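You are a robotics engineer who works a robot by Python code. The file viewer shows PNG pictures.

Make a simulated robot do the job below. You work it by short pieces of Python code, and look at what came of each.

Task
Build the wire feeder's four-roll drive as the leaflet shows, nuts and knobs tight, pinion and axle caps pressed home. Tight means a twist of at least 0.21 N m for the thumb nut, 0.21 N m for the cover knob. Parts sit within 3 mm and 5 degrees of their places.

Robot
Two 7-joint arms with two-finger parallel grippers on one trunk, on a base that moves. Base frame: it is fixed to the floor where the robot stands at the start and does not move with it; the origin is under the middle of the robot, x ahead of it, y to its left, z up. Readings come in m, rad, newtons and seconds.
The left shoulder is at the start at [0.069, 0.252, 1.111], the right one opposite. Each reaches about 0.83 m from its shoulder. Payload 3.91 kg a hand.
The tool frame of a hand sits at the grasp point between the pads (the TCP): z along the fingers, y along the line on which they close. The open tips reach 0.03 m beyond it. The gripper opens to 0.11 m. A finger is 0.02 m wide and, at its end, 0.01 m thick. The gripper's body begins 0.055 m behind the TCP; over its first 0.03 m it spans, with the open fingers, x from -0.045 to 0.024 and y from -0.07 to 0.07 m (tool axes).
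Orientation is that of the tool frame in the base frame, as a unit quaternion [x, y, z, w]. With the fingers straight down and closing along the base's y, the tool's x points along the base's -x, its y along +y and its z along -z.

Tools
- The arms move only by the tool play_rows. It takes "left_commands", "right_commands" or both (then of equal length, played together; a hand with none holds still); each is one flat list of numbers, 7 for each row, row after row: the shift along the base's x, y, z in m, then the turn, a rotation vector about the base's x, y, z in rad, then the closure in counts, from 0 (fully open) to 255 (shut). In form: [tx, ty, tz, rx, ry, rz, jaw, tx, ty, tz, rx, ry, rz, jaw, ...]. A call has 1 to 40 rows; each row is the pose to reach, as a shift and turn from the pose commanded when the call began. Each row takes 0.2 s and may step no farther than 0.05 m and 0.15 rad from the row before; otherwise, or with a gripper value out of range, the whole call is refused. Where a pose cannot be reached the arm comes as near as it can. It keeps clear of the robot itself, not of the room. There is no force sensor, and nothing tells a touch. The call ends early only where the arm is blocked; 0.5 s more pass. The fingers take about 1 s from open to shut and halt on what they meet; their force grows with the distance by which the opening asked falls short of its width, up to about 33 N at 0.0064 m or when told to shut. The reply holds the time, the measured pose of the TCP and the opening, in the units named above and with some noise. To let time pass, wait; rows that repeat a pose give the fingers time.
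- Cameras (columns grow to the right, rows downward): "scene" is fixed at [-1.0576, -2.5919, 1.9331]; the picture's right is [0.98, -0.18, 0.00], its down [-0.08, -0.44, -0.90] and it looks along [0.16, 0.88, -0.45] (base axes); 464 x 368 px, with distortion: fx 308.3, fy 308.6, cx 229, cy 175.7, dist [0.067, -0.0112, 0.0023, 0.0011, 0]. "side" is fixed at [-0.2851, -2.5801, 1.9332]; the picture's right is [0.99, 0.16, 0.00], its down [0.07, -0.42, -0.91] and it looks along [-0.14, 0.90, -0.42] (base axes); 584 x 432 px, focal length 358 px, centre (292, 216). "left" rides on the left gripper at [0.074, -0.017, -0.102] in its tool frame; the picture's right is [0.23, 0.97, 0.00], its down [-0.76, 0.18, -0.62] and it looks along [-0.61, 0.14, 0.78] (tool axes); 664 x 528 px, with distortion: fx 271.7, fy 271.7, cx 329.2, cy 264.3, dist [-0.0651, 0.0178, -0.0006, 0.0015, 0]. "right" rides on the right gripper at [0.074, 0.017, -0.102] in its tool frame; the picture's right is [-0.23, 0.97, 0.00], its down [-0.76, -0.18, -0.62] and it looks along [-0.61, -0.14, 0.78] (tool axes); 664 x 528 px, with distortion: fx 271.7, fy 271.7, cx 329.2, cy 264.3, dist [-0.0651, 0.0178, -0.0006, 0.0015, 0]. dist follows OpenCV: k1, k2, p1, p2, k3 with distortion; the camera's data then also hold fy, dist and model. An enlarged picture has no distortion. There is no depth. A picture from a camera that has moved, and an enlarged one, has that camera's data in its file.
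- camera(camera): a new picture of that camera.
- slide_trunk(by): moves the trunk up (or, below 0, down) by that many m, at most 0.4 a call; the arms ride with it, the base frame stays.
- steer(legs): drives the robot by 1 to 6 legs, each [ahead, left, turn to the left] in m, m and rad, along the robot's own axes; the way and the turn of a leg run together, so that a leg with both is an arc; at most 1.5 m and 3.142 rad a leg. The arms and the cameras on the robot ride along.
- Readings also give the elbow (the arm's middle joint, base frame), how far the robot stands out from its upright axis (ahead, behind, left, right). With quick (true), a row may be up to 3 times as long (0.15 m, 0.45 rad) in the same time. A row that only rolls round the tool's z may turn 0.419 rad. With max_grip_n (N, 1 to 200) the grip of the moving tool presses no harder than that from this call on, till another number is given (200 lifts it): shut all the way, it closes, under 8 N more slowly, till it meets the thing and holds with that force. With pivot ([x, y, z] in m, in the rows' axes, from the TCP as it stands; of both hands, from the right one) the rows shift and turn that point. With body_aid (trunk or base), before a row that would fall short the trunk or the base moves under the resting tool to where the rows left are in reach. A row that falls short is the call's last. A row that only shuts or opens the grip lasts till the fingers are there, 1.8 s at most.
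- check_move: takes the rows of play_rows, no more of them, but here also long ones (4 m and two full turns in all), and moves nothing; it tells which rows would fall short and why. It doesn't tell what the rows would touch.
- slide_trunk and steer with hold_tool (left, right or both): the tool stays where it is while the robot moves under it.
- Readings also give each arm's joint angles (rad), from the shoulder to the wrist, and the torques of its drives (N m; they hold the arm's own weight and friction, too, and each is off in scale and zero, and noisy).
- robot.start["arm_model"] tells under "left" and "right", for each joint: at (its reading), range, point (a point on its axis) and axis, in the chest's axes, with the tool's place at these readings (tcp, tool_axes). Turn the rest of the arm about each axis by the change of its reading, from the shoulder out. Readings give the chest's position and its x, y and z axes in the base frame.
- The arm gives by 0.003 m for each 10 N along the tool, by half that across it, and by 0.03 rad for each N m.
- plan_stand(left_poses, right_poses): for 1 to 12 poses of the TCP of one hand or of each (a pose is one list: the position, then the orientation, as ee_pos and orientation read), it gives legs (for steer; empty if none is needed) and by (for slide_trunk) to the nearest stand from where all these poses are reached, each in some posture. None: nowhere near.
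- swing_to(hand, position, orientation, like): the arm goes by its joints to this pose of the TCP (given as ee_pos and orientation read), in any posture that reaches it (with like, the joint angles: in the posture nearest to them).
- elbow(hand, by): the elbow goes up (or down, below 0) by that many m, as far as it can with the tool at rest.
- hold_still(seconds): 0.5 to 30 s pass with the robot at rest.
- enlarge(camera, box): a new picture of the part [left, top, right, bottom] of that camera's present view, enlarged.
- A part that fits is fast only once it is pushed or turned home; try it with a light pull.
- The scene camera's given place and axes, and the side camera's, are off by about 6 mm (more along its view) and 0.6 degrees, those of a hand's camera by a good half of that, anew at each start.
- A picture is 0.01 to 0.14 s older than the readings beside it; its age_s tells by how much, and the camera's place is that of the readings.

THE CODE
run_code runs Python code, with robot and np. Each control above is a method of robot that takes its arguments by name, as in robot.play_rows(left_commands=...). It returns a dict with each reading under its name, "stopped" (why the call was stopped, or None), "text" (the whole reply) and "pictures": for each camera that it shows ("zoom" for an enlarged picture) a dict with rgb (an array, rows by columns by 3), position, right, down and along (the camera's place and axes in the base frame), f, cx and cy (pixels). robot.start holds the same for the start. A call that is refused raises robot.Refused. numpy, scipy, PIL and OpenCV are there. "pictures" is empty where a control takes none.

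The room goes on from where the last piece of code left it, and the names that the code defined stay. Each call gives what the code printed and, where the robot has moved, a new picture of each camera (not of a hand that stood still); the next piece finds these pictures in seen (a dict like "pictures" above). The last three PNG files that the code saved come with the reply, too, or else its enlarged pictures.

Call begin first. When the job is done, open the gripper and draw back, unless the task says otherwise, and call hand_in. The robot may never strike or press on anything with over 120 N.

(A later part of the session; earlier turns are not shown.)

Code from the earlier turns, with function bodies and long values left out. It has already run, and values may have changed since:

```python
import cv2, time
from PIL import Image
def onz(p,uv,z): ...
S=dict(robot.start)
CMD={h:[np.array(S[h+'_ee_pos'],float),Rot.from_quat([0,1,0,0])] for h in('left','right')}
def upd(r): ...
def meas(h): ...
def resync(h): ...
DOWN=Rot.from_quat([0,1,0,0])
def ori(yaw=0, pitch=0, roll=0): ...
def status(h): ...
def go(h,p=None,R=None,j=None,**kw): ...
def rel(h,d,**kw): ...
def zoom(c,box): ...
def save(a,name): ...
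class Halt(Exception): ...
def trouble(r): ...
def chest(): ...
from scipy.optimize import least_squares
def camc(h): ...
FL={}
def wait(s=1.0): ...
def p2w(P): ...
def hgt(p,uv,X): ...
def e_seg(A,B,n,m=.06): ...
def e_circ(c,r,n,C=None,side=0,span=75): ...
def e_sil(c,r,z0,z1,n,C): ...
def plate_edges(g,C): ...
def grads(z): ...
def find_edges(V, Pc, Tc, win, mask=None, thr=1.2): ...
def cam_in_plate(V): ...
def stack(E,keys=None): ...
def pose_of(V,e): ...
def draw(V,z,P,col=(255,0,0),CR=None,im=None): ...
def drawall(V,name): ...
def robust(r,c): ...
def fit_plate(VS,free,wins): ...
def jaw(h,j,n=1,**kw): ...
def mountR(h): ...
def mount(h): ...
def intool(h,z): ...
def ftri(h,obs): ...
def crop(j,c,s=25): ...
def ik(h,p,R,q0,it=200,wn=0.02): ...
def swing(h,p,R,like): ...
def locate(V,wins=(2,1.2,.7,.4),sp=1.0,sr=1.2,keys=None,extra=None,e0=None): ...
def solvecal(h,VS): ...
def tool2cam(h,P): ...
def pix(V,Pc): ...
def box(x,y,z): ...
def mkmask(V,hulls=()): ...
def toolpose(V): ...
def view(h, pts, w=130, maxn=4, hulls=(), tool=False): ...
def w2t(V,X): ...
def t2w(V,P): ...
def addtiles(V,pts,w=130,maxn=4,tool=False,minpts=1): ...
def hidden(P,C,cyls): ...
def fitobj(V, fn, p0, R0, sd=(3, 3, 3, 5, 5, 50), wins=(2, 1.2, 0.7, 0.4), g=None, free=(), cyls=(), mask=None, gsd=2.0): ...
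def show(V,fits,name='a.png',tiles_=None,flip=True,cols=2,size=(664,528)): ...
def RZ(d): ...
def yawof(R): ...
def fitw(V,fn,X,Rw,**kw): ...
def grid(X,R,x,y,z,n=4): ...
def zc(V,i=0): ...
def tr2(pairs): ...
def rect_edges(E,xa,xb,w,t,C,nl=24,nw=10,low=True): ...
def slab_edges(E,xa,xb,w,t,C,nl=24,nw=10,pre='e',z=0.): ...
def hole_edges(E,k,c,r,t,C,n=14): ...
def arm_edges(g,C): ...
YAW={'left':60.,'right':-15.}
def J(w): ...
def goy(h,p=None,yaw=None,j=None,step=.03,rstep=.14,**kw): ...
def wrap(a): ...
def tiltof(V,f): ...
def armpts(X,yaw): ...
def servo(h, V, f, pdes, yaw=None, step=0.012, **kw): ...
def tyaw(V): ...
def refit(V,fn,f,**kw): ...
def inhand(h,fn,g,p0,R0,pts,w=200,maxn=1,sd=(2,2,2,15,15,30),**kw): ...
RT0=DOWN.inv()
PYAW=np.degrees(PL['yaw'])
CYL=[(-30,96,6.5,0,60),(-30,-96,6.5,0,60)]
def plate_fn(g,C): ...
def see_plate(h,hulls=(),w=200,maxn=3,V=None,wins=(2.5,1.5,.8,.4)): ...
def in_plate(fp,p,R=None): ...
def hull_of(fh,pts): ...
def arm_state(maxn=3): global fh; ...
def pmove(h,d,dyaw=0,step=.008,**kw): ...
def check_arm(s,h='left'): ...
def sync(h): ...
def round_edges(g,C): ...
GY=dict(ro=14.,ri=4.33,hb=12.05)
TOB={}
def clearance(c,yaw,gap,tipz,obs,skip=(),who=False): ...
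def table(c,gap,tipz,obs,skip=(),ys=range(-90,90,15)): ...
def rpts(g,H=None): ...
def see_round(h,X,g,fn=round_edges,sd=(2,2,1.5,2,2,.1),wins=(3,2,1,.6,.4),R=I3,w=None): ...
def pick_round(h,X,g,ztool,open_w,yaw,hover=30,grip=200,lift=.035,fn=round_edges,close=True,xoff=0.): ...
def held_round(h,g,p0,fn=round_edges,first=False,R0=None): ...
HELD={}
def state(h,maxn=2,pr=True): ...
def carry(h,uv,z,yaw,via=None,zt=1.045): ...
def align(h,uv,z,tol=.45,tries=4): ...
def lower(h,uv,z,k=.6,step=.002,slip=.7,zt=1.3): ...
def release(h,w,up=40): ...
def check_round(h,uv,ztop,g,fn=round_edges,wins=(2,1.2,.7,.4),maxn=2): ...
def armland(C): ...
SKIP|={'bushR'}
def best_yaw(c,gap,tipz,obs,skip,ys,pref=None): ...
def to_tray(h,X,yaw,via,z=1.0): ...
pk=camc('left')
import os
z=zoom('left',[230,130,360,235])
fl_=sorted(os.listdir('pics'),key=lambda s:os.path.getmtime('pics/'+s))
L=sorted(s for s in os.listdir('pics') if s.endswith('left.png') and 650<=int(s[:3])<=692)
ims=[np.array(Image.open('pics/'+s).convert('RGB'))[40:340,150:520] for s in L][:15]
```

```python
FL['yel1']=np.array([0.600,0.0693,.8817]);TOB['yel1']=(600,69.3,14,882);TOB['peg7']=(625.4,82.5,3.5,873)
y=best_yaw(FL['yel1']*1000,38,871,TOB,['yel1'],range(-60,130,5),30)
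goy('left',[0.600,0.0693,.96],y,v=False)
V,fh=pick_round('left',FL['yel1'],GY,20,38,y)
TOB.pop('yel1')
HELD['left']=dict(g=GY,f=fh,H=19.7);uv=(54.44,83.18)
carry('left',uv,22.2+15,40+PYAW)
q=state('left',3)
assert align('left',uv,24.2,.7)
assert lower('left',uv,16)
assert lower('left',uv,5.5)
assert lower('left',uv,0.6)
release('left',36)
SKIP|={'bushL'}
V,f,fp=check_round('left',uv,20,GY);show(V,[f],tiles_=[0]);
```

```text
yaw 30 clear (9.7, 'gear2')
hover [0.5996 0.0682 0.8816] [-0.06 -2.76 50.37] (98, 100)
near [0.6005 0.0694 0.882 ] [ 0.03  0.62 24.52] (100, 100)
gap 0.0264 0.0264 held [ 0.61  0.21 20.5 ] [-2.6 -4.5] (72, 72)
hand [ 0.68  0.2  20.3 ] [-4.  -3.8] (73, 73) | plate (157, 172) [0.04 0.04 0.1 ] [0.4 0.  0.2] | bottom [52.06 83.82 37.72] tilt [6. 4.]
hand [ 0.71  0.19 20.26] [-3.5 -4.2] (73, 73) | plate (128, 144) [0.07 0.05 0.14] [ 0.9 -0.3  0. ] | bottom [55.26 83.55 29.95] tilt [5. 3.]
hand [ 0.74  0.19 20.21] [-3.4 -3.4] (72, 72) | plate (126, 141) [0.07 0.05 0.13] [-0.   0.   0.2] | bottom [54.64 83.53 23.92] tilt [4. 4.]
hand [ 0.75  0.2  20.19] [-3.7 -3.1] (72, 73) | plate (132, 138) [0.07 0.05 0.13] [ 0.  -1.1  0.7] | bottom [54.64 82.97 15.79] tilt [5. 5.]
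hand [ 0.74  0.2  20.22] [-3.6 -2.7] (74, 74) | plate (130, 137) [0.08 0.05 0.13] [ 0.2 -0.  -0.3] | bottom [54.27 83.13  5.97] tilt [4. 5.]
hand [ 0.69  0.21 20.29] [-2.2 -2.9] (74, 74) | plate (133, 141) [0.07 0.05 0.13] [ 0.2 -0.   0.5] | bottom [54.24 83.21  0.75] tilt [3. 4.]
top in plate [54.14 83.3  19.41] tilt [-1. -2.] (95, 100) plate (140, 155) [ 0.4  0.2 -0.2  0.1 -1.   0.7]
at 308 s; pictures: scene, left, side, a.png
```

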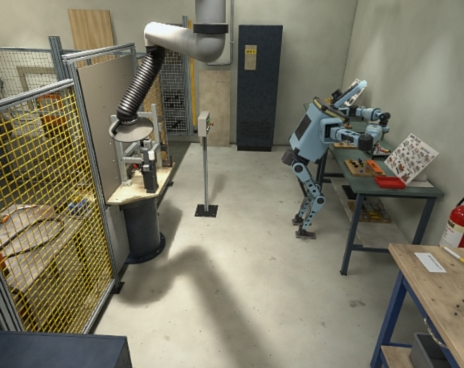

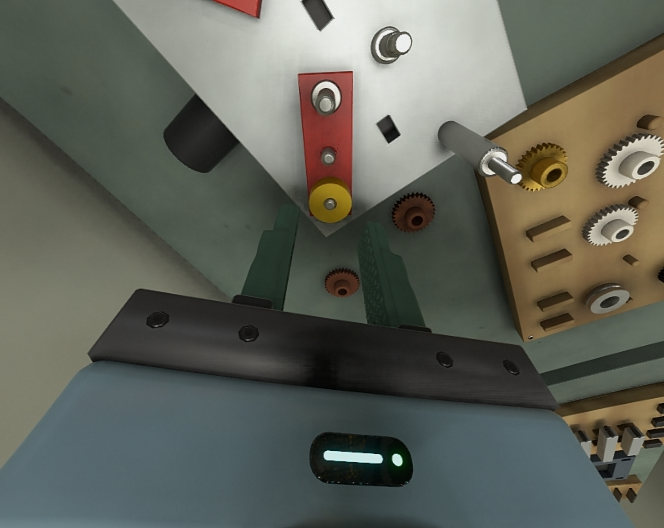

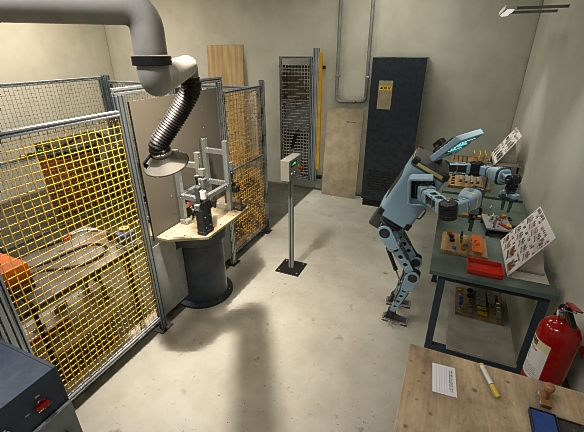

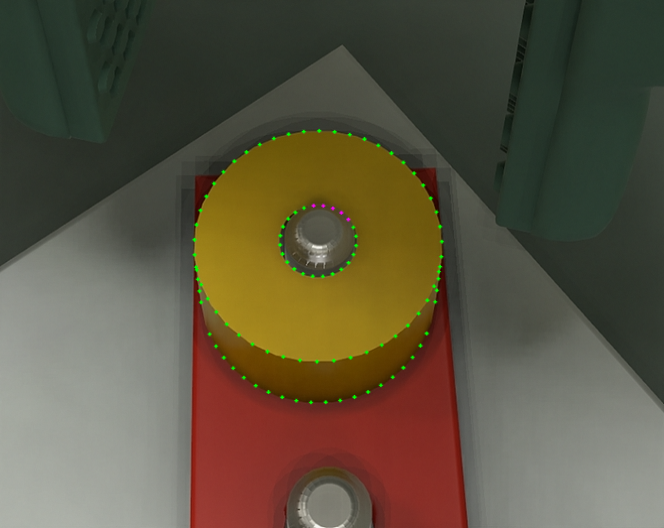

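```python
p=CMD['left'][0];goy('left',[p[0],p[1],1.045],v=False);goy('left',[0.63,0.06,1.05],0,0)
sync('right')
pk=camc('right')
GP={n:onz(pk,uv,.895) for n,uv in[('blue',(433,106)),('black',(370,121)),('green',(311,136))]};print(GP)
def gpts(): return np.array([X+[a,b,c] for X in GP.values() for a in(-.012,.012) for b in(-.014,.014) for c in(0.003,-.036)])
go('right',[0.465,-0.50,0.97],ori(-15,10));wait()
VG1=view('right',gpts(),w=240,maxn=1);
go('right',[0.47,-0.52,0.98],ori(-15,0))
go('right',[0.455,-0.47,0.97],ori(-75,15));wait()
VG2=view('right',gpts(),w=200,maxn=1)
save(np.hstack([show(VG1,[],None),show(VG2,[],None)]),'a.png')
```

```text
left p=[0.629  0.0604 1.051 ] err_mm=[-1.   0.4  1. ] rerr=[-0.2 -0.1 -0.1] gap=0.1098 q=[ 2.08  1.25 -1.33  2.24 -1.36  1.79 -1.91]
{'blue': array([ 0.4609, -0.4492,  0.895 ]), 'black': array([ 0.4506, -0.4902,  0.895 ]), 'green': array([ 0.4405, -0.5308,  0.895 ])}
TROUBLE ['right hand out of reach, approached as far as the arm can: row 2 (row 2: joint 4 at its end (1 is at the shoulder); short by 0.011 m and 0.052 rad)']
right p=[ 0.4673 -0.508   0.977 ] err_mm=[ 2.3 -8.   7. ] rerr=[ 0.6  2.4 -0.1] gap=0.1099 q=[ 2.06  1.22 -1.56  2.51 -1.64  1.56 -1.81]
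Traceback (most recent call last):
  File "code64", line 7, in <module>
    go('right',[0.465,-0.50,0.97],ori(-15,10));wait()
    ~~^^^^^^^^^^^^^^^^^^^^^^^^^^^^^^^^^^^^^^^^
  File "code3", line 46, in go
    def go(h,p=None,R=None,j=None,**kw): return path(h,[(p,R,j)],**kw)
                                                ~~~~^^^^^^^^^^^^^^^^^^
  File "code10", line 19, in path
    raise Halt(str(t))
Halt: ['right hand out of reach, approached as far as the arm can: row 2 (row 2: joint 4 at its end (1 is at the shoulder); short by 0.011 m and 0.052 rad)']
at 312 s; pictures: scene, right, left, side
```

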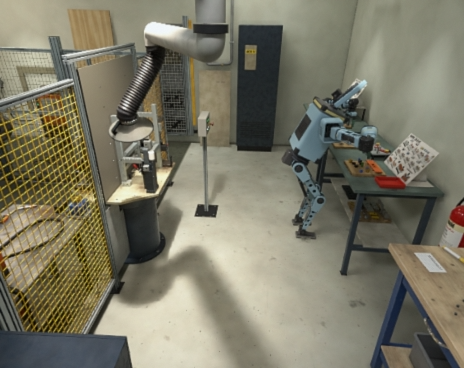

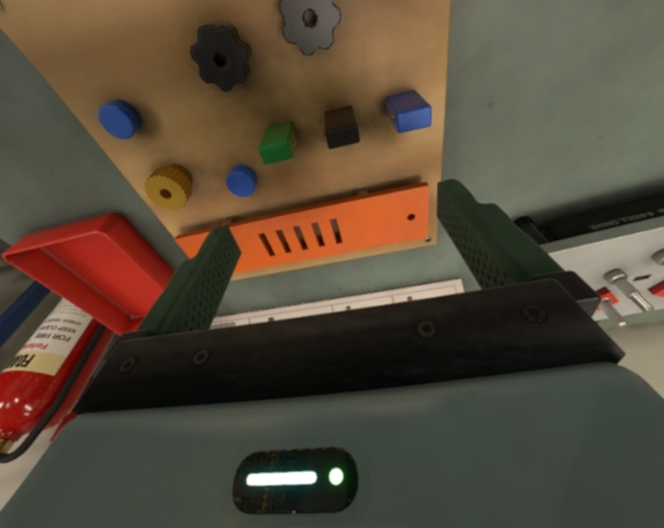

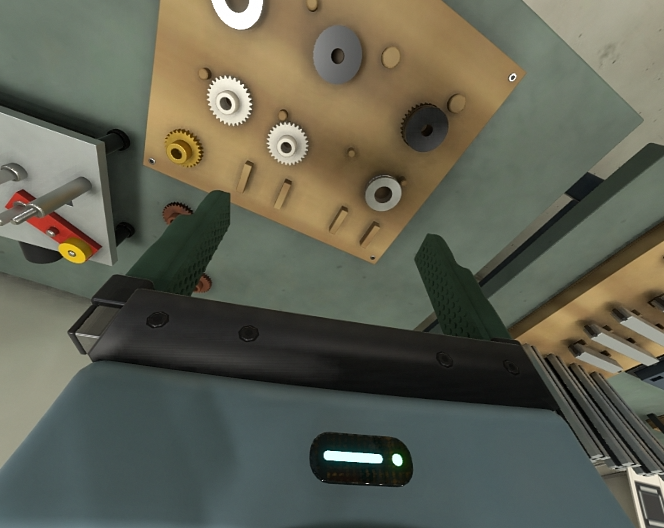

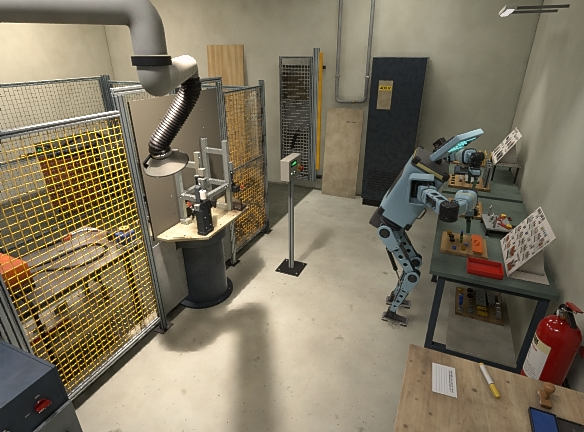

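```python
wait();VG1=view('right',gpts(),w=240,maxn=1);show(VG1,[])
go('right',[0.48,-0.52,1.04],ori(-15,0));YAW['right']=-15.
RPOSES={'nut1':([.39,-.436,.90],-15),'nut1up':([.39,-.436,1.04],-15),'knob':([.385,-.49,.90],-15),'cap2':([.37,-.617,.89],-15),'cap2up':([.37,-.617,1.04],-15),'blue':([.46,-.45,.91],-105),'slotL':([.7285,-.206,.95],-98),'slotLup':([.7285,-.206,1.07],-98),'postL':([.702,-.178,1.0],-10),'capL':([.7426,-.2466,.96],-10),'cover':([.52,-.53,.9],-105)}
c0,C0=chest();hd=S['robot x, y, heading'][2];c_save=list(S['chest position'])
for back,left in[(0,0),(.05,.1),(.08,.1),(.06,.15),(.08,.17),(.04,.2),(.11,0)]:
    S['chest position']=list(c0+RZ(np.degrees(hd)).apply([-back,left,0]));out=[]
    for n,(p,y) in RPOSES.items():
        q,e=ik('right',p,ori(y),[2.1,.9,-1.5,1.9,-1.5,1.65,-1.9-np.radians(y+12)]);out.append(f"{n}:{'X' if e>.05 else ''}{q[1]:.1f}/{q[3]:.2f}")
    print(back,left,' '.join(out))
S['chest position']=c_save
```

```text
right p=[ 0.4794 -0.5193  1.0419] err_mm=[-0.6  0.7  1.9] rerr=[-0.  -0.   0.1] gap=0.1099 q=[ 2.17  1.17 -1.44  2.33 -1.34  1.72 -1.92]
0 0 nut1:X0.8/2.51 nut1up:X0.8/2.51 knob:X1.2/2.51 cap2:1.7/2.48 cap2up:1.7/2.47 blue:1.0/2.47 slotL:-0.1/1.10 slotLup:-0.1/1.03 postL:-0.1/1.18 capL:-0.0/1.11 cover:1.1/2.20
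0.05 0.1 nut1:1.4/2.51 nut1up:1.4/2.50 knob:1.6/2.43 cap2:1.7/2.12 cap2up:1.7/2.12 blue:1.3/2.28 slotL:0.1/1.14 slotLup:0.1/1.07 postL:0.1/1.26 capL:0.2/1.10 cover:1.2/1.94
0.08 0.1 nut1:1.4/2.41 nut1up:1.3/2.40 knob:1.5/2.33 cap2:1.7/2.04 cap2up:1.6/2.03 blue:1.2/2.18 slotL:0.0/0.94 slotLup:0.0/0.85 postL:0.1/1.08 capL:0.1/0.87 cover:1.2/1.82
0.06 0.15 nut1:1.5/2.42 nut1up:1.5/2.41 knob:1.6/2.31 cap2:1.7/1.96 cap2up:1.7/1.95 blue:1.4/2.20 slotL:0.2/1.20 slotLup:0.2/1.14 postL:0.2/1.33 capL:0.3/1.13 cover:1.3/1.82
0.08 0.17 nut1:1.5/2.33 nut1up:1.5/2.32 knob:1.6/2.21 cap2:1.7/1.85 cap2up:1.7/1.84 blue:1.4/2.10 slotL:0.2/1.12 slotLup:0.2/1.04 postL:0.3/1.26 capL:0.3/1.03 cover:1.2/1.71
0.04 0.2 nut1:1.7/2.40 nut1up:1.7/2.38 knob:1.8/2.26 cap2:X1.8/1.88 cap2up:X1.8/1.87 blue:1.5/2.19 slotL:0.4/1.40 slotLup:0.4/1.34 postL:0.4/1.52 capL:0.5/1.32 cover:1.4/1.80
0.11 0 nut1:1.0/2.33 nut1up:1.0/2.32 knob:1.1/2.31 cap2:1.4/2.15 cap2up:1.4/2.14 blue:0.9/2.08 slotL:X-0.4/0.25 slotLup:X-0.4/0.23 postL:X-0.4/0.36 capL:X-0.4/0.19 cover:0.9/1.77
at 314 s; pictures: scene, right, side, a.png
```

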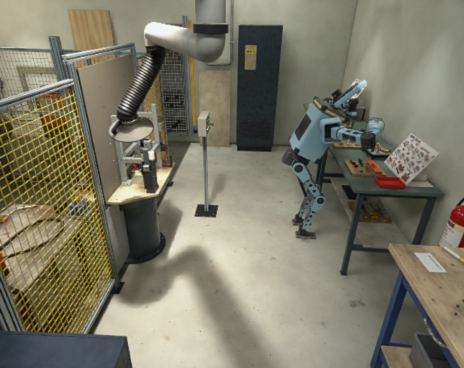

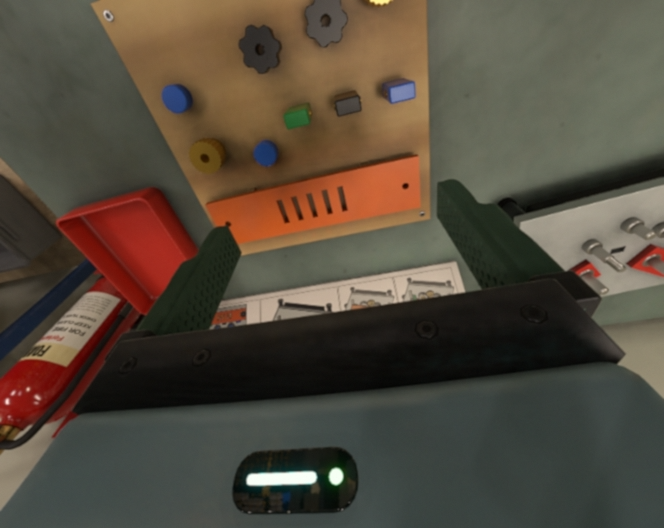

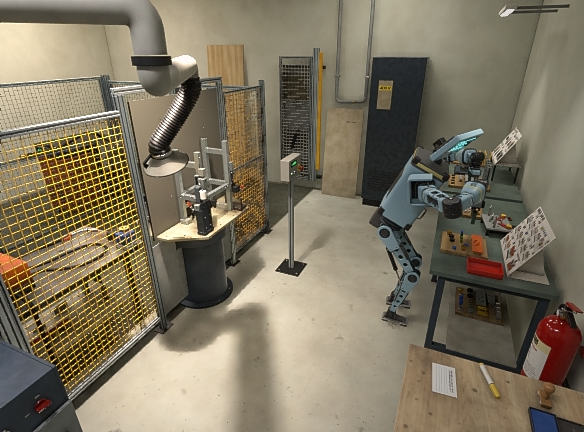

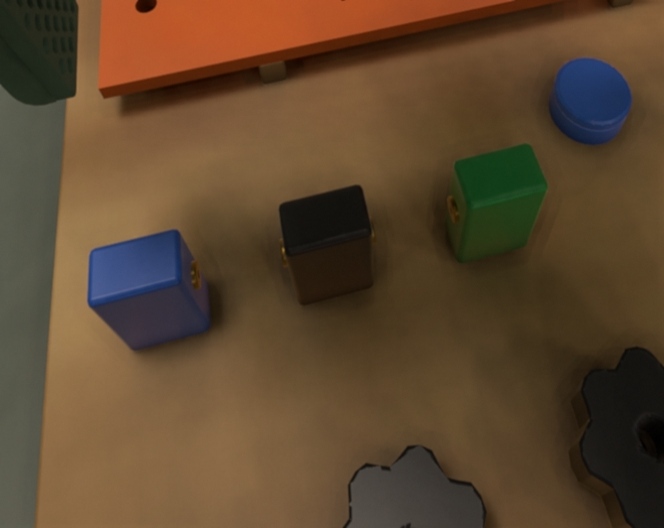

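```python
STAND={'L':np.array(S['robot x, y, heading'],float)}
def steer_to(t):
    x,y,a=S['robot x, y, heading'];d=RZ(-np.degrees(a)).apply([t[0]-x,t[1]-y,0])
    ys={h:yawof(meas(h)[1]*DOWN.inv()) for h in YAW}
    r=upd(robot.steer(legs=[[float(d[0]),float(d[1]),0.]]));wait(1.0);print(S['robot x, y, heading'],trouble(r))
    for h in YAW: resync(h);sync(h)
    if trouble(r): raise Halt('steer')
STAND['R']=STAND['L']+np.r_[RZ(np.degrees(hd)).apply([-.07,.12,0])[:2],0]
steer_to(STAND['R'])
goy('right',[0.455,-0.47,1.0],-104)
go('right',[0.46,-0.44,0.97],ori(-80,18));wait()
VG2=view('right',gpts(),w=200,maxn=1)
go('right',[0.46,-0.47,1.0],ori(-120,0))
go('right',[0.45,-0.50,0.985],ori(-195,5));wait()
VG3=view('right',gpts(),w=220,maxn=1)
go('right',[0.46,-0.47,1.0],ori(-104,0));YAW['right']=-104.
save(np.hstack([show(VG2,[],None),show(VG3,[],None)]),'a.png')
```

```text
[0.1553, -0.0398, -0.22] []
right p=[ 0.4559 -0.4709  0.9991] err_mm=[ 0.9 -0.9 -0.9] rerr=[0.5 0.3 0.1] gap=0.1099 q=[ 2.03  1.33 -1.46  2.18 -1.48  1.67 -0.69]
right p=[ 0.4605 -0.4401  0.9718] err_mm=[ 0.5 -0.1  1.8] rerr=[-0.1  0.4  0.2] gap=0.1099 q=[ 2.08  1.15 -1.64  2.33 -1.78  1.77 -0.81]
right p=[ 0.4612 -0.4699  1.0006] err_mm=[1.2 0.1 0.6] rerr=[0.2 0.3 0.3] gap=0.1099 q=[ 2.07  1.31 -1.5   2.16 -1.48  1.66 -0.42]
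right p=[ 0.4498 -0.5008  0.9855] err_mm=[-0.2 -0.8  0.5] rerr=[ 0.1 -0.2  0. ] gap=0.1099 q=[ 1.99  1.35 -1.47  2.09 -1.47  1.7   0.78]
right p=[ 0.4606 -0.4699  1.0011] err_mm=[0.6 0.1 1.1] rerr=[0.  0.2 0.4] gap=0.1099 q=[ 1.93  1.31 -1.35  2.17 -1.5   1.71 -0.69]
at 330 s; pictures: scene, right, left, side, a.png
```

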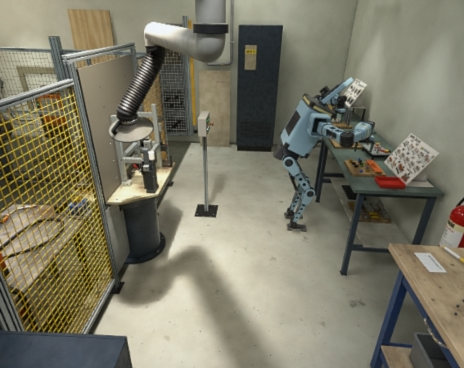

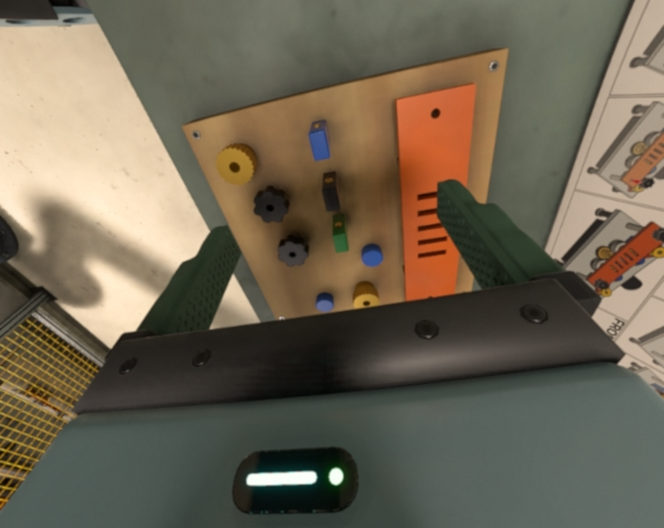

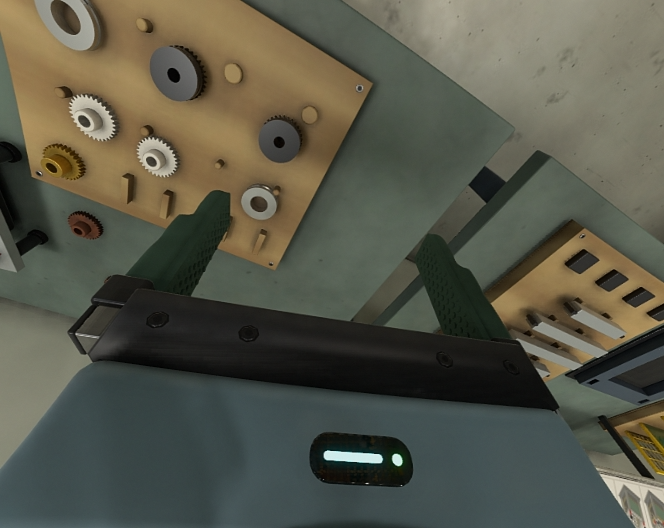

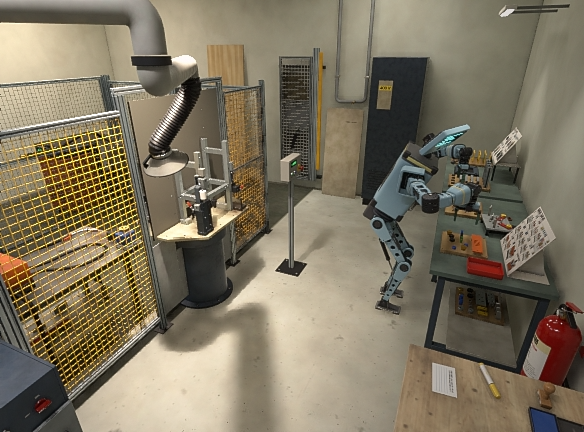

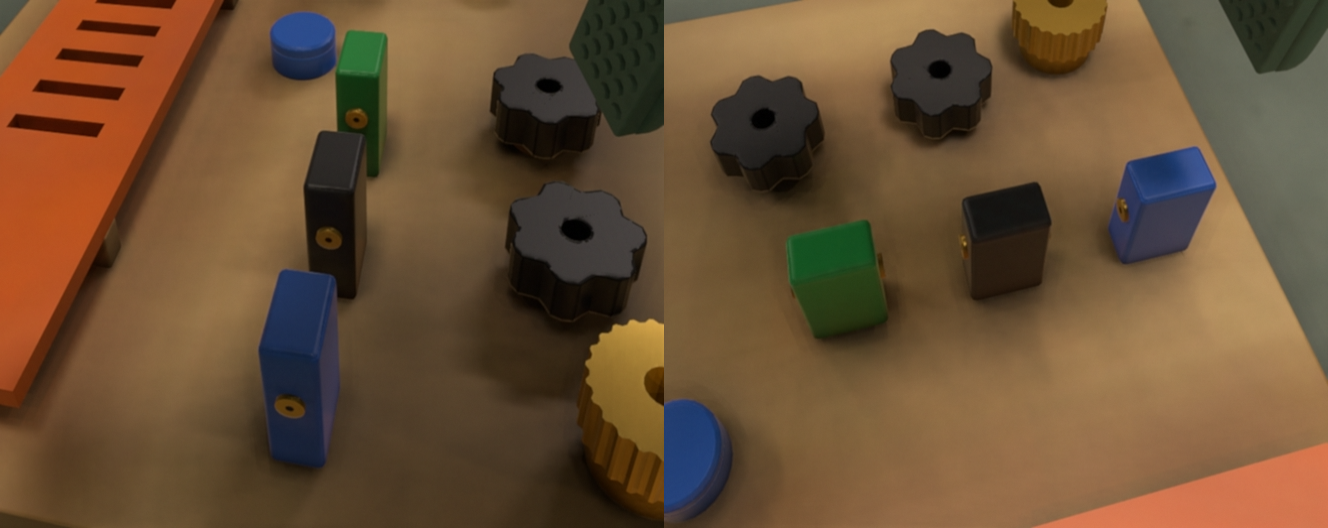

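```python
import itertools
def rbox_edges(E,lo,hi,r,C,pre='b',dens=1.6,skipbottom=False):
    lo=np.array(lo,float)+r;hi=np.array(hi,float)-r
    for ax in range(3):
        a,b=[i for i in range(3) if i!=ax]
        for sa,sb in itertools.product((-1,1),(-1,1)):
            A=np.zeros(3);A[a]=hi[a] if sa>0 else lo[a];A[b]=hi[b] if sb>0 else lo[b];B=A.copy();A[ax]=lo[ax];B[ax]=hi[ax]
            n_=max(3,int((RB_N[ax])));P,T=e_seg(A,B,n_,.08)
            fa=(C[a]-A[a])*sa>r;fb=(C[b]-A[b])*sb>r
            if fa!=fb and not(skipbottom and ax!=2 and sb<0):
                d=C-A;d[ax]=0;n=np.zeros(3);n[a]=-d[b];n[b]=d[a];n/=np.linalg.norm(n)
                if n[a]*sa+n[b]*sb<0: n=-n
                P=P+n*r
            else: P=P*0+C+[0,0,1e3]   # not an outline: put it out of sight
            E[f'{pre}{ax}{sa}{sb}']=(P,T)
RB_N=(10,7,16)
def guide_edges(g,C):
    E={};rbox_edges(E,(-g['L']/2,-g['W']/2,-g['H']),(g['L']/2,g['W']/2,0),g['r'],C)
    s=1 if C[0]>0 else -1;th=np.linspace(0,2*np.pi,20,endpoint=False)
    P=np.c_[0*th+s*(g['L']/2+g['ep']),g['er']*np.cos(th),-g['ez']+g['er']*np.sin(th)];T=np.c_[0*th,-np.sin(th),np.cos(th)]
    if abs(C[0])<g['L']/2+25: P=P*0+C+[0,0,1e3]
    E['eye']=(P,T);return E
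for n,a,b,c in[('blue',(135,265),(300,310),(1167-664,171)),('black',(323,215),(336,160),(1005-664,208)),('green',(500,178),(363,50),(830-664,248))]:
    GP[n],e=tr2([(VG1,a),(VG2,b),(VG3,c)]);print(n,GP[n],e)
GG=dict(L=20.,W=11.,H=33.,r=1.,ep=.8,er=3.,ez=12.)
gy=np.degrees(np.arctan2(*(GP['green']-GP['blue'])[1::-1]));print(gy)
ims=[]
for V in(VG1,VG2,VG3):
    fs=[]
    for n in GP:
        f=fitw(V,guide_edges,GP[n],RZ(gy),g=GG,free=['L','W','H']+(['ez','er'] if V is VG2 else []),sd=(1,1,.6,2,2,10),wins=(2.5,1.5,1,.6,.4));fs.append(f)
        print(n,f['X'],round(f['yaw'],1),f['n'],{k:round(float(v),2) for k,v in f['g'].items()})
    ims.append(show(V,fs,None))
save(np.hstack(ims),'a.png')
```

```text
blue [ 0.4613 -0.4487  0.9013] [0.0004, 0.0003, 0.0002]
black [ 0.4513 -0.4887  0.9018] [0.0001, 0.0002, 0.0003]
green [ 0.4404 -0.5289  0.9019] [0.0011, 0.001, 0.001]
-104.64662381968078
blue [ 0.4616 -0.4489  0.9015] -104.7 (65, 78) {'L': 19.43, 'W': 11.48, 'H': 37.71, 'r': 1.0, 'ep': 0.8, 'er': 3.0, 'ez': 12.0}
black [ 0.4507 -0.4891  0.9018] -104.6 (46, 66) {'L': 18.42, 'W': 12.17, 'H': 34.92, 'r': 1.0, 'ep': 0.8, 'er': 3.0, 'ez': 12.0}
green [ 0.4403 -0.5292  0.9019] -104.5 (51, 70) {'L': 18.59, 'W': 11.89, 'H': 35.62, 'r': 1.0, 'ep': 0.8, 'er': 3.0, 'ez': 12.0}
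blue [ 0.4613 -0.4489  0.9015] -104.5 (65, 85) {'L': 20.23, 'W': 11.68, 'H': 36.37, 'r': 1.0, 'ep': 0.8, 'er': 3.07, 'ez': 14.67}
black [ 0.4507 -0.4892  0.9021] -104.3 (58, 73) {'L': 19.78, 'W': 11.61, 'H': 36.84, 'r': 1.0, 'ep': 0.8, 'er': 3.5, 'ez': 14.52}
green [ 0.4403 -0.5294  0.9022] -104.5 (61, 74) {'L': 19.94, 'W': 11.54, 'H': 32.56, 'r': 1.0, 'ep': 0.8, 'er': 3.28, 'ez': 14.36}
blue [ 0.4619 -0.4483  0.9014] -104.6 (66, 78) {'L': 19.43, 'W': 11.34, 'H': 37.83, 'r': 1.0, 'ep': 0.8, 'er': 3.0, 'ez': 12.0}
black [ 0.4516 -0.4882  0.9019] -104.7 (47, 61) {'L': 18.0, 'W': 11.23, 'H': 37.98, 'r': 1.0, 'ep': 0.8, 'er': 3.0, 'ez': 12.0}
green [ 0.4409 -0.529   0.9018] -104.6 (45, 66) {'L': 19.17, 'W': 11.0, 'H': 36.57, 'r': 1.0, 'ep': 0.8, 'er': 3.0, 'ez': 12.0}
at 330 s; pictures: a.png
```

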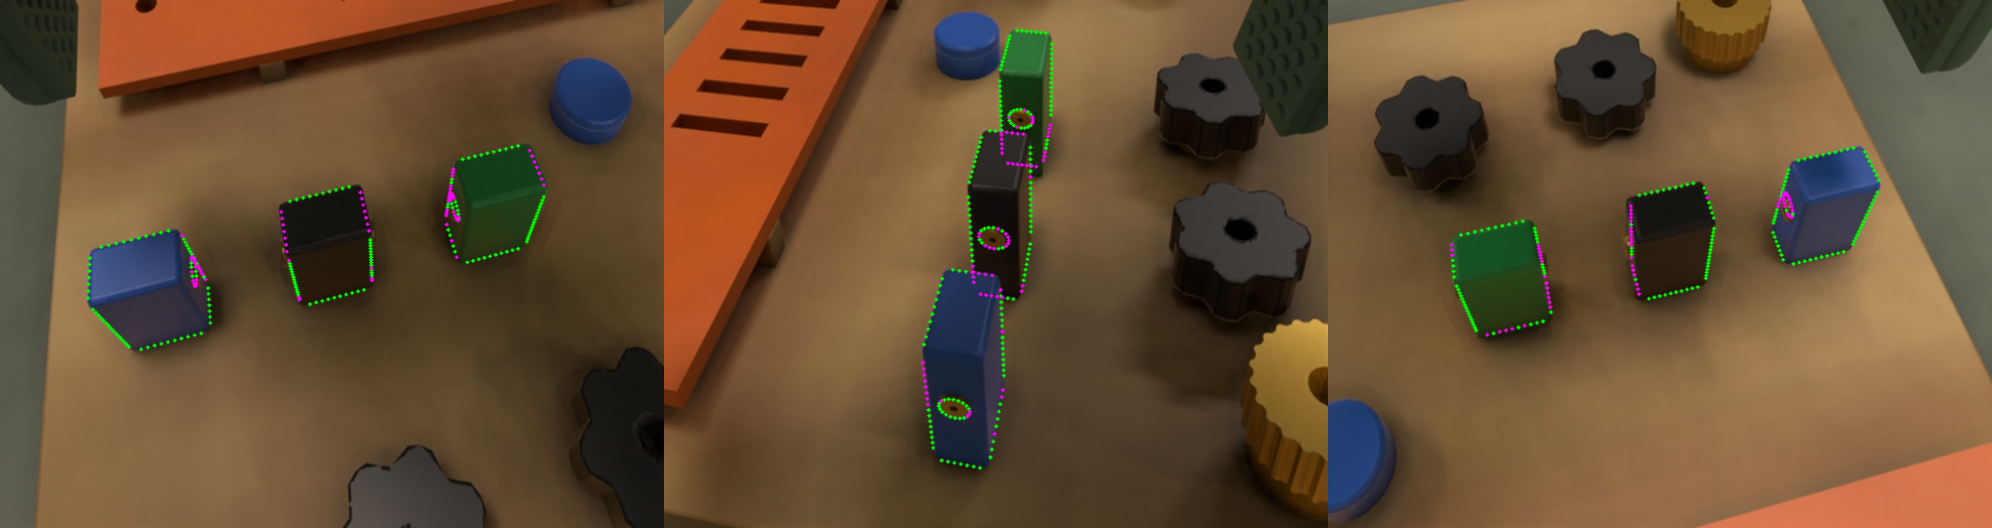

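```python
GG=dict(L=20.,W=12.,H=40.,r=1.3,ep=.8,er=3.2,ez=15.)
ims=[]
for V in(VG1,VG2,VG3):
    fs=[]
    for n in GP:
        f=fitw(V,guide_edges,GP[n],RZ(gy),g=GG,free=['L','W','H']+(['ez','er'] if V is VG2 else []),sd=(1,1,.6,2,2,10),wins=(1.2,.8,.6,.4),gsd=1.);fs.append(f)
        print(n,f['X'],round(f['yaw'],1),f['n'],{k:round(float(v),2) for k,v in f['g'].items()})
    ims.append(show(V,fs,None))
save(np.hstack(ims[1:]),'a.png')
```

```text
blue [ 0.4617 -0.4487  0.9014] -104.7 (53, 76) {'L': 19.22, 'W': 11.71, 'H': 40.74, 'r': 1.3, 'ep': 0.8, 'er': 3.2, 'ez': 15.0}
black [ 0.4514 -0.4893  0.9018] -104.6 (45, 66) {'L': 19.11, 'W': 10.87, 'H': 40.25, 'r': 1.3, 'ep': 0.8, 'er': 3.2, 'ez': 15.0}
green [ 0.4406 -0.5293  0.902 ] -104.6 (47, 59) {'L': 19.91, 'W': 11.31, 'H': 40.44, 'r': 1.3, 'ep': 0.8, 'er': 3.2, 'ez': 15.0}
blue [ 0.4613 -0.4494  0.9014] -104.9 (72, 84) {'L': 20.38, 'W': 11.62, 'H': 39.21, 'r': 1.3, 'ep': 0.8, 'er': 3.05, 'ez': 15.33}
black [ 0.4507 -0.4896  0.9021] -104.8 (62, 75) {'L': 19.97, 'W': 11.53, 'H': 39.29, 'r': 1.3, 'ep': 0.8, 'er': 3.11, 'ez': 15.57}
green [ 0.4403 -0.5296  0.9022] -104.6 (57, 68) {'L': 20.04, 'W': 11.67, 'H': 39.97, 'r': 1.3, 'ep': 0.8, 'er': 2.82, 'ez': 15.17}
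blue [ 0.4617 -0.4481  0.9012] -104.7 (68, 82) {'L': 19.59, 'W': 11.45, 'H': 38.44, 'r': 1.3, 'ep': 0.8, 'er': 3.2, 'ez': 15.0}
black [ 0.4512 -0.4887  0.9018] -104.6 (53, 59) {'L': 19.69, 'W': 10.97, 'H': 39.5, 'r': 1.3, 'ep': 0.8, 'er': 3.2, 'ez': 15.0}
green [ 0.4409 -0.529   0.9018] -104.5 (48, 65) {'L': 19.18, 'W': 11.41, 'H': 40.74, 'r': 1.3, 'ep': 0.8, 'er': 3.2, 'ez': 15.0}
at 330 s; pictures: a.png
```

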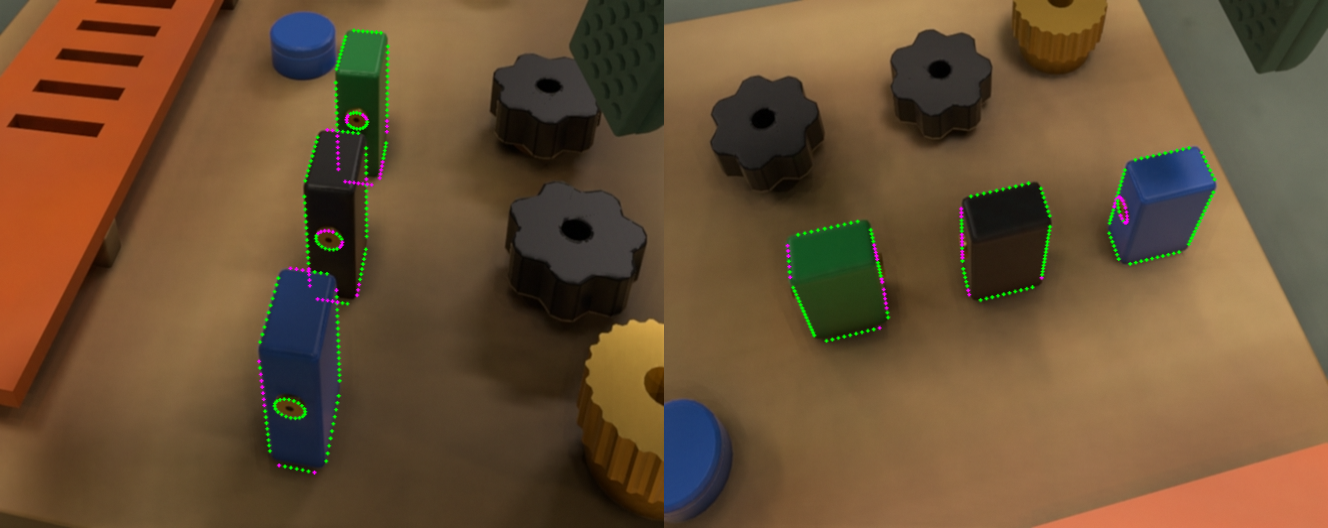

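```python
GG=dict(L=20.,W=11.7,H=38.5,r=1.3,ep=.8,er=3.0,ez=15.,rmax=12,hb=40,ysd=30)
goy('right',GP['blue']+[0,0,.014+.03],-104.6,J(26),step=.02);wait();sync('right')
V,f=see_round('right',GP['blue'],GG,guide_edges,sd=(2,2,1,2,2,20),R=RZ(gy),wins=(2,1.2,.7,.4));print(f['X'],f['yaw'],f['p'],f['n'])
Va=V;fa=fitw(V,guide_edges,GP['blue'],RZ(gy),g=GG,free=['L','W','H','ez','er'],sd=(1,1,.5,2,2,10),wins=(1.5,1,.6,.4));print(fa['X'],fa['n'],fa['g'])
servo('right',V,f,[0,0,14],wrap(f['yaw']-tyaw(V)));wait()
V,f=see_round('right',GP['blue'],GG,guide_edges,sd=(2,2,1,2,2,20),R=RZ(gy),wins=(2,1.2,.7,.4));print(f['X'],f['yaw'],f['p'],f['n'])
fb=fitw(V,guide_edges,GP['blue'],RZ(gy),g=GG,free=['L','W','H','ez','er'],sd=(1,1,.5,2,2,10),wins=(1.5,1,.6,.4));print(fb['X'],fb['n'],fb['g'])
save(np.hstack([show(Va,[fa],None),show(V,[fb],None)]),'a.png')
```

```text
right p=[ 0.4611 -0.4486  0.9457] err_mm=[-0.2  0.1  0.4] rerr=[ 0.2  0.1 -0.1] gap=0.0258 q=[ 1.82  1.27 -1.4   2.21 -1.62  1.6  -0.61]
[ 0.461  -0.4478  0.9016] -104.33945533323008 [ 1.2314 -0.0443 44.6703] (74, 82)
[ 0.4608 -0.4481  0.9012] (82, 85) {'L': np.float64(19.858005313429796), 'W': np.float64(11.788207287584239), 'H': np.float64(37.51002744303479), 'r': 1.3, 'ep': 0.8, 'er': np.float64(3.036893588280006), 'ez': np.float64(15.91917545129815), 'rmax': 12, 'hb': 40, 'ysd': 30}
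right p=[ 0.4617 -0.4487  0.9146] err_mm=[ 0.2 -1.2 -0. ] rerr=[-0.1 -0.1  0.2] gap=0.0258 q=[ 1.75  1.27 -1.43  2.2  -1.7   1.53 -0.61]
[ 0.4603 -0.4479  0.9012] -104.24358395328227 [ 0.415 -0.178 14.308] (75, 85)
[ 0.4604 -0.4479  0.9012] (81, 85) {'L': np.float64(20.054947453158753), 'W': np.float64(11.75721752308665), 'H': np.float64(37.014521644973094), 'r': 1.3, 'ep': 0.8, 'er': np.float64(3.022710194777764), 'ez': np.float64(15.346472182358683), 'rmax': 12, 'hb': 40, 'ysd': 30}
at 335 s; pictures: scene, right, side, a.png
```

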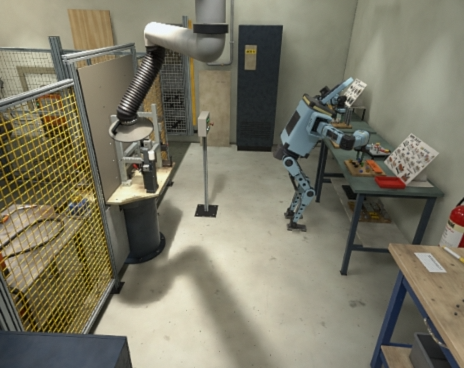

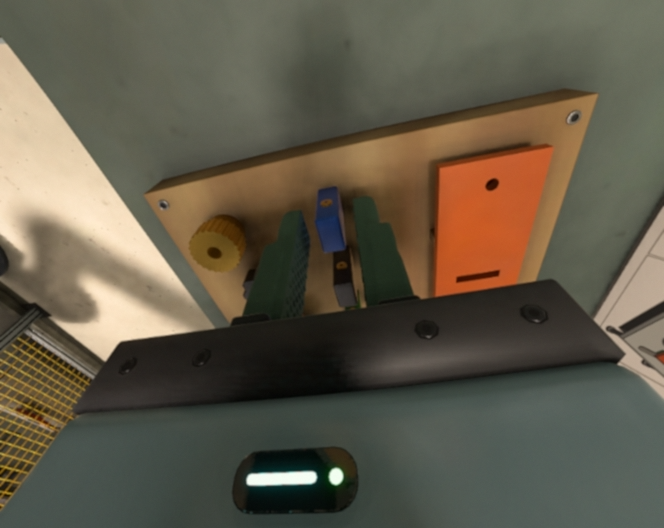

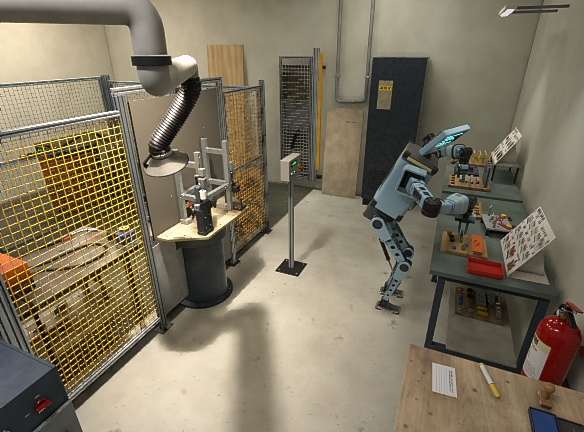

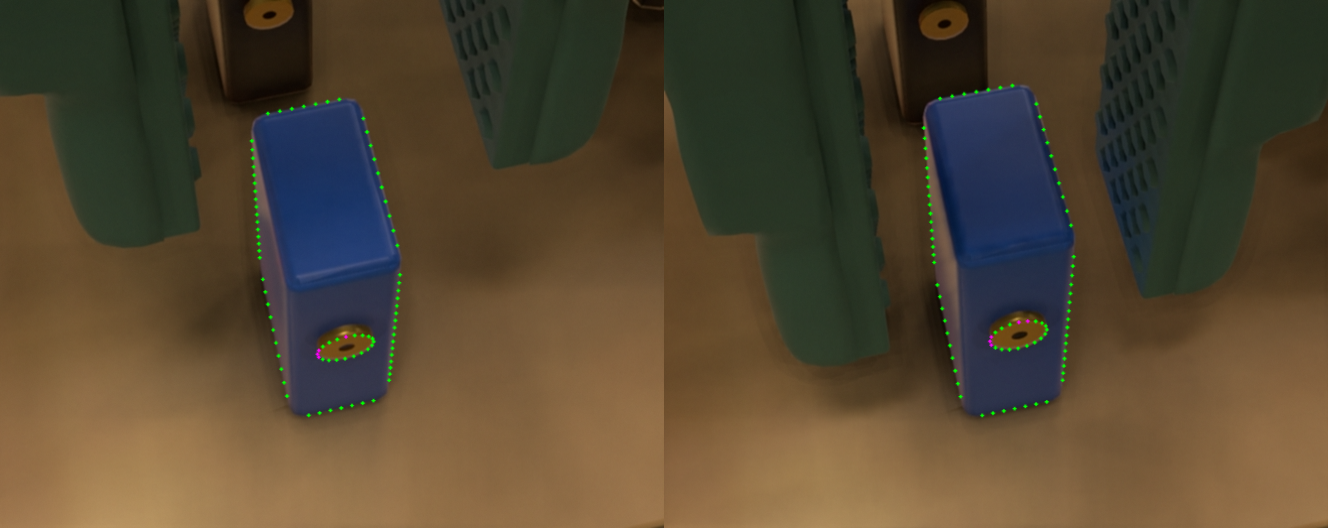

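```python
def fitmulti(VS,fn,X,yaw,g,free,wins=(1.2,.8,.5,.4),ysd=20,gsd=1.5):
    nf=len(free);x=np.zeros(4+nf+3*len(VS));sd=np.r_[3,3,3,ysd,[gsd]*nf,[.55]*(3*len(VS))]
    def st(x,i):
        V=VS[i];gg=dict(g);gg.update({k:g[k]+float(v) for k,v in zip(free,x[4:4+nf])});t,Rm=mount(V['h'])
        p=w2t(V,np.array(X)+(x[:3]+x[4+nf+3*i:7+nf+3*i])/1000);R=V['tp'][1].inv()*RZ(yaw+np.degrees(x[3]/1000));C=R.inv().apply(t*1000-p)
        P,T,_=stack(fn(gg,C));return Rm.inv().apply(R.apply(P)+p-t*1000),(Rm.inv()*R).apply(T),gg,dict(p=p,R=R,P=P,inl=[])
    for win in wins:
        ms=[]
        for i,V in enumerate(VS):
            Pc,Tc,_,_=st(x,i);M,n,ok=find_edges(V,Pc/1000,Tc,win/1000);ms.append((M[ok],n[ok],ok,Pc[ok,2]))
        def rr(x,i):
            M,n,ok,D=ms[i];Pc=st(x,i)[0][ok];return ((Pc[:,:2]/Pc[:,2:]-M)*n).sum(1)*D
        s=least_squares(lambda x:np.concatenate([robust(rr(x,i),max(.1,win*.3))/.25 for i in range(len(VS))]+[x/sd]),x,max_nfev=15);x=s.x
    fs=[]
    for i in range(len(VS)):
        f=st(x,i)[3];f['inl']=np.where(ms[i][2])[0][np.abs(rr(x,i))<.15];fs.append(f)
    gg=st(x,0)[2];cov=np.sqrt(np.diag(np.linalg.inv(s.jac.T@s.jac)))
    print('X',np.array(X)+x[:3]/1000,'yaw',round(yaw+np.degrees(x[3]/1000),2),{k:(round(gg[k],2),round(float(c),2)) for k,c in zip(free,cov[4:])},[(len(f['inl']),int(m[2].sum())) for f,m in zip(fs,ms)])
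    return np.array(X)+x[:3]/1000,yaw+np.degrees(x[3]/1000),gg,fs
GG.update(H=37.5,ez=15.3,W=11.8)
Xb,yb,GG2,fs=fitmulti([VG1,VG2,VG3,Va,V],guide_edges,[0.4613,-0.4485,0.9012],-104.5,GG,['L','W','H','r','ez','er','ep'])
print(fs[-1]['p'])
jaw('right',255,max_grip_n=200);wait(.5)
rel('right',[0,0,.04],step=.006);wait()
V=view('right',box((-14,14),(-8,8),(12,66)),w=112,maxn=1,tool=True);show(V,[]);
```

```text
X [ 0.4612 -0.4483  0.902 ] yaw -104.33 {'L': (19.83, 0.18), 'W': (11.88, 0.11), 'H': (38.04, 0.22), 'r': (1.86, 0.27), 'ez': (15.39, 0.37), 'er': (2.97, 0.06), 'ep': (1.03, 0.17)} [(62, 75), (63, 85), (66, 81), (81, 85), (81, 86)]
[ 0.6595 -0.1561 13.4907]
right p=[ 0.4603 -0.4485  0.9155] err_mm=[-1.2 -1.   0.9] rerr=[-0.1 -0.1  0.2] gap=0.0109 q=[ 1.76  1.27 -1.43  2.2  -1.7   1.53 -0.61]
right p=[ 0.4618 -0.4482  0.9558] err_mm=[ 0.3 -0.7  1.2] rerr=[-0.2 -0.1  0.2] gap=0.0109 q=[ 1.82  1.27 -1.36  2.21 -1.61  1.62 -0.61]
at 339 s; pictures: scene, right, side, a.png
```

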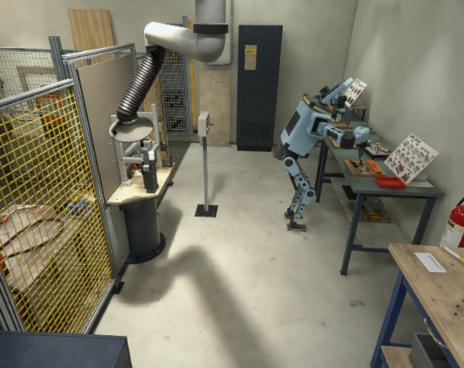

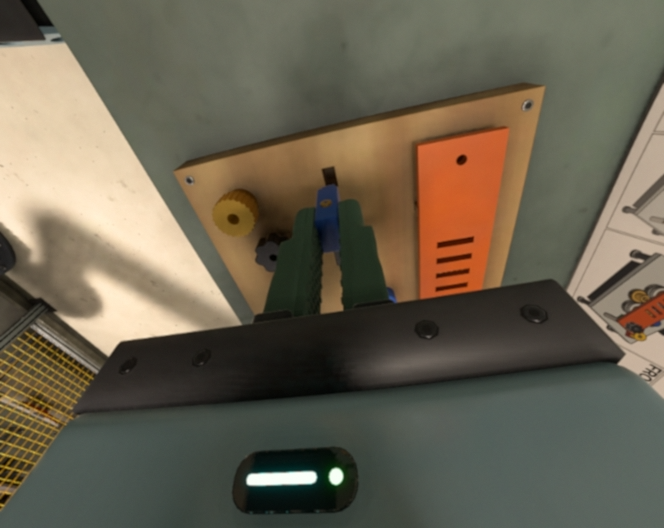

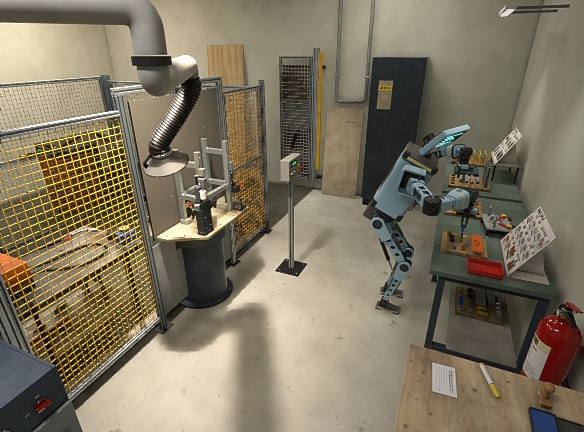

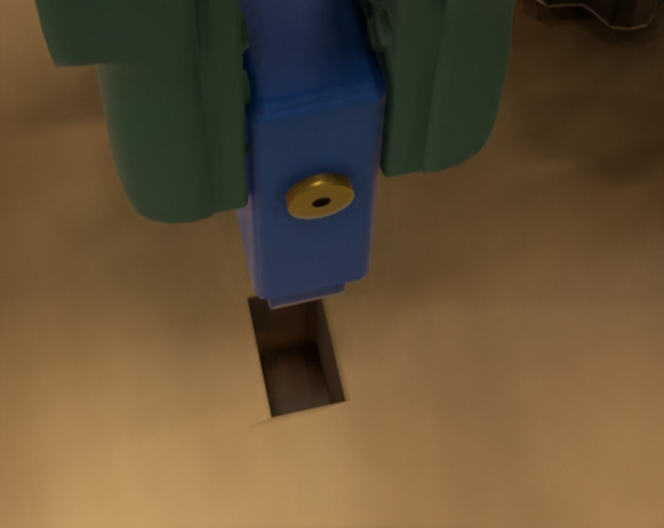

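```python
GG.update(L=20.,W=12.,H=38.,r=1.9,ez=15.2,er=3.,ep=1.,T=10.,tl=7.,tw=4.)
def guideT_edges(g,C):
    E=guide_edges(g,C);s=1 if C[0]>0 else -1
    E['tongue']=e_seg([s*g['tl'],-g['tw'],-g['H']-g['T']],[s*g['tl'],g['tw'],-g['H']-g['T']],8,.1);return E
V=view('right',box((-14,14),(-8,8),(12,66)),w=124,maxn=1,tool=True)
fh=fitobj(V,guideT_edges,[.5,0,13.7],RT0,g=GG,free=['T'],sd=(.7,.5,.5,8,8,10),wins=(1.5,1,.6,.4),gsd=3);print(fh['p'],fh['x'].round(2),fh['n'],fh['g']['T'],fh['sd'].round(2))
show(V,[fh]);
```

```text
[ 0.5178 -0.363  13.688 ] [-0.02 -0.36  0.01 -0.84 -3.1   2.57 -1.21] (42, 45) 8.785566366912382 [0.24 0.18 0.45 5.46 4.58 8.9  0.42]
at 339 s; pictures: a.png
```

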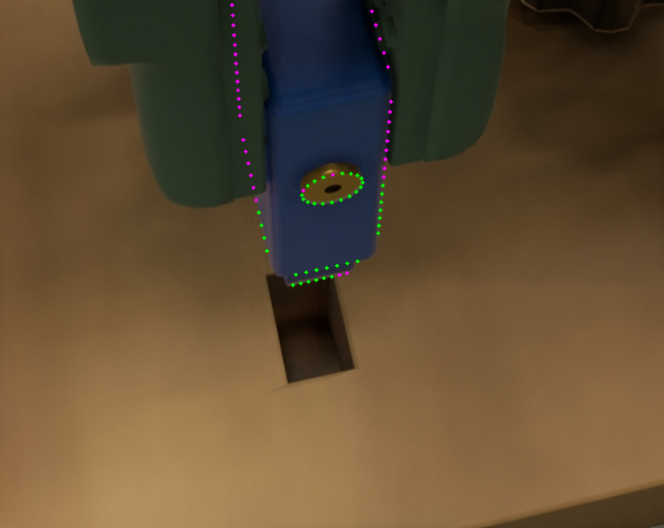

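```python
GG['T']=9.
def held_guide(h,g,p0,fn=None,first=False,R0=None):
    V=view(h,box((-14,14),(-8,8),(p0[2]-1,p0[2]+52)),w=124,maxn=1,tool=True)
    f=fitobj(V,guideT_edges,HELD[h]['p0'],RT0,g=g,sd=(.7,.4,.4,6,6,8),wins=(1.5,1,.6,.4));f['tilt']=(f['R'].apply([0,0,1])[:2]*1000).round(1);return V,f
def state(h,maxn=2,pr=True):
    H=HELD[h];V,fh=H.get('see',held_round)(h,H['g'],H['f']['p'],H.get('fn',round_edges),R0=H.get('R0'));H['f']=fh
    V,fp=see_plate(h,[hull_of(fh,a) for a in H.get('hull',[rpts(H['g'],H['H'])])],V=V,maxn=maxn)
    q,Rq=in_plate(fp,fh['R'].apply([0,0,-H['H']])+fh['p'],fh['R']);H.update(V=V,fp=fp,q=q,Rq=Rq)
    if pr: print('hand',fh['p'].round(2),fh['tilt'],fh['n'],'| plate',fp['n'],fp['sd'][:3].round(2),fp['x'][:3].round(1),'| bottom',q.round(2),'tilt',(Rq.apply([0,0,1])[:2]*1000).round(0),'yaw',round(yawof(Rq),1))
    assert fp['n'][0]>40 and fp['n'][0]>.5*fp['n'][1],'plate fit poor'
    return q
GH=[box((-11,11),(-6.5,6.5),(0,-38.5)),box((-7.5,7.5),(-4.5,4.5),(-38,-47.5))]
HELD['right']=dict(g=GG,f=fh,p0=fh['p'].copy(),H=47.,see=held_guide,hull=GH)
CYL+=[(54.4,83.2,13.5,8,20),(54.4,-83.2,13.5,8,20),(20,34,4.5,8,36),(20,-34,4.5,8,36)]
carry('right',(0,72),22,-90+PYAW,via=(0.60,-0.33))
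q=state('right',3);H=HELD['right'];show(H['V'],[H['fp'],H['f']],size=(500,398));
goy('left',[0.58,0.12,1.05],-55,v=False)
go('left',[0.60,0.04,1.0],ori(-60,38));wait()
VL=view('left',p2w(box((-15,15),(62,82),(0,70))),w=112,maxn=1);show(VL,[],'b.png');
```

```text
hand [ 0.53 -0.41 13.72] [ 4.2 -0.3] (43, 45) | plate (101, 162) [0.05 0.06 0.11] [-0.5  0.4  0.8] | bottom [-0.72 72.05 23.18] tilt [ 4. -1.] yaw -89.8
left p=[0.5983 0.0386 1.001 ] err_mm=[-1.7 -1.4  1. ] rerr=[-0.1  0.2  0.2] gap=0.1098 q=[ 1.76  1.14 -1.28  2.43 -1.9   1.09 -2.64]
at 351 s; pictures: scene, right, left, side, a.png, b.png
```

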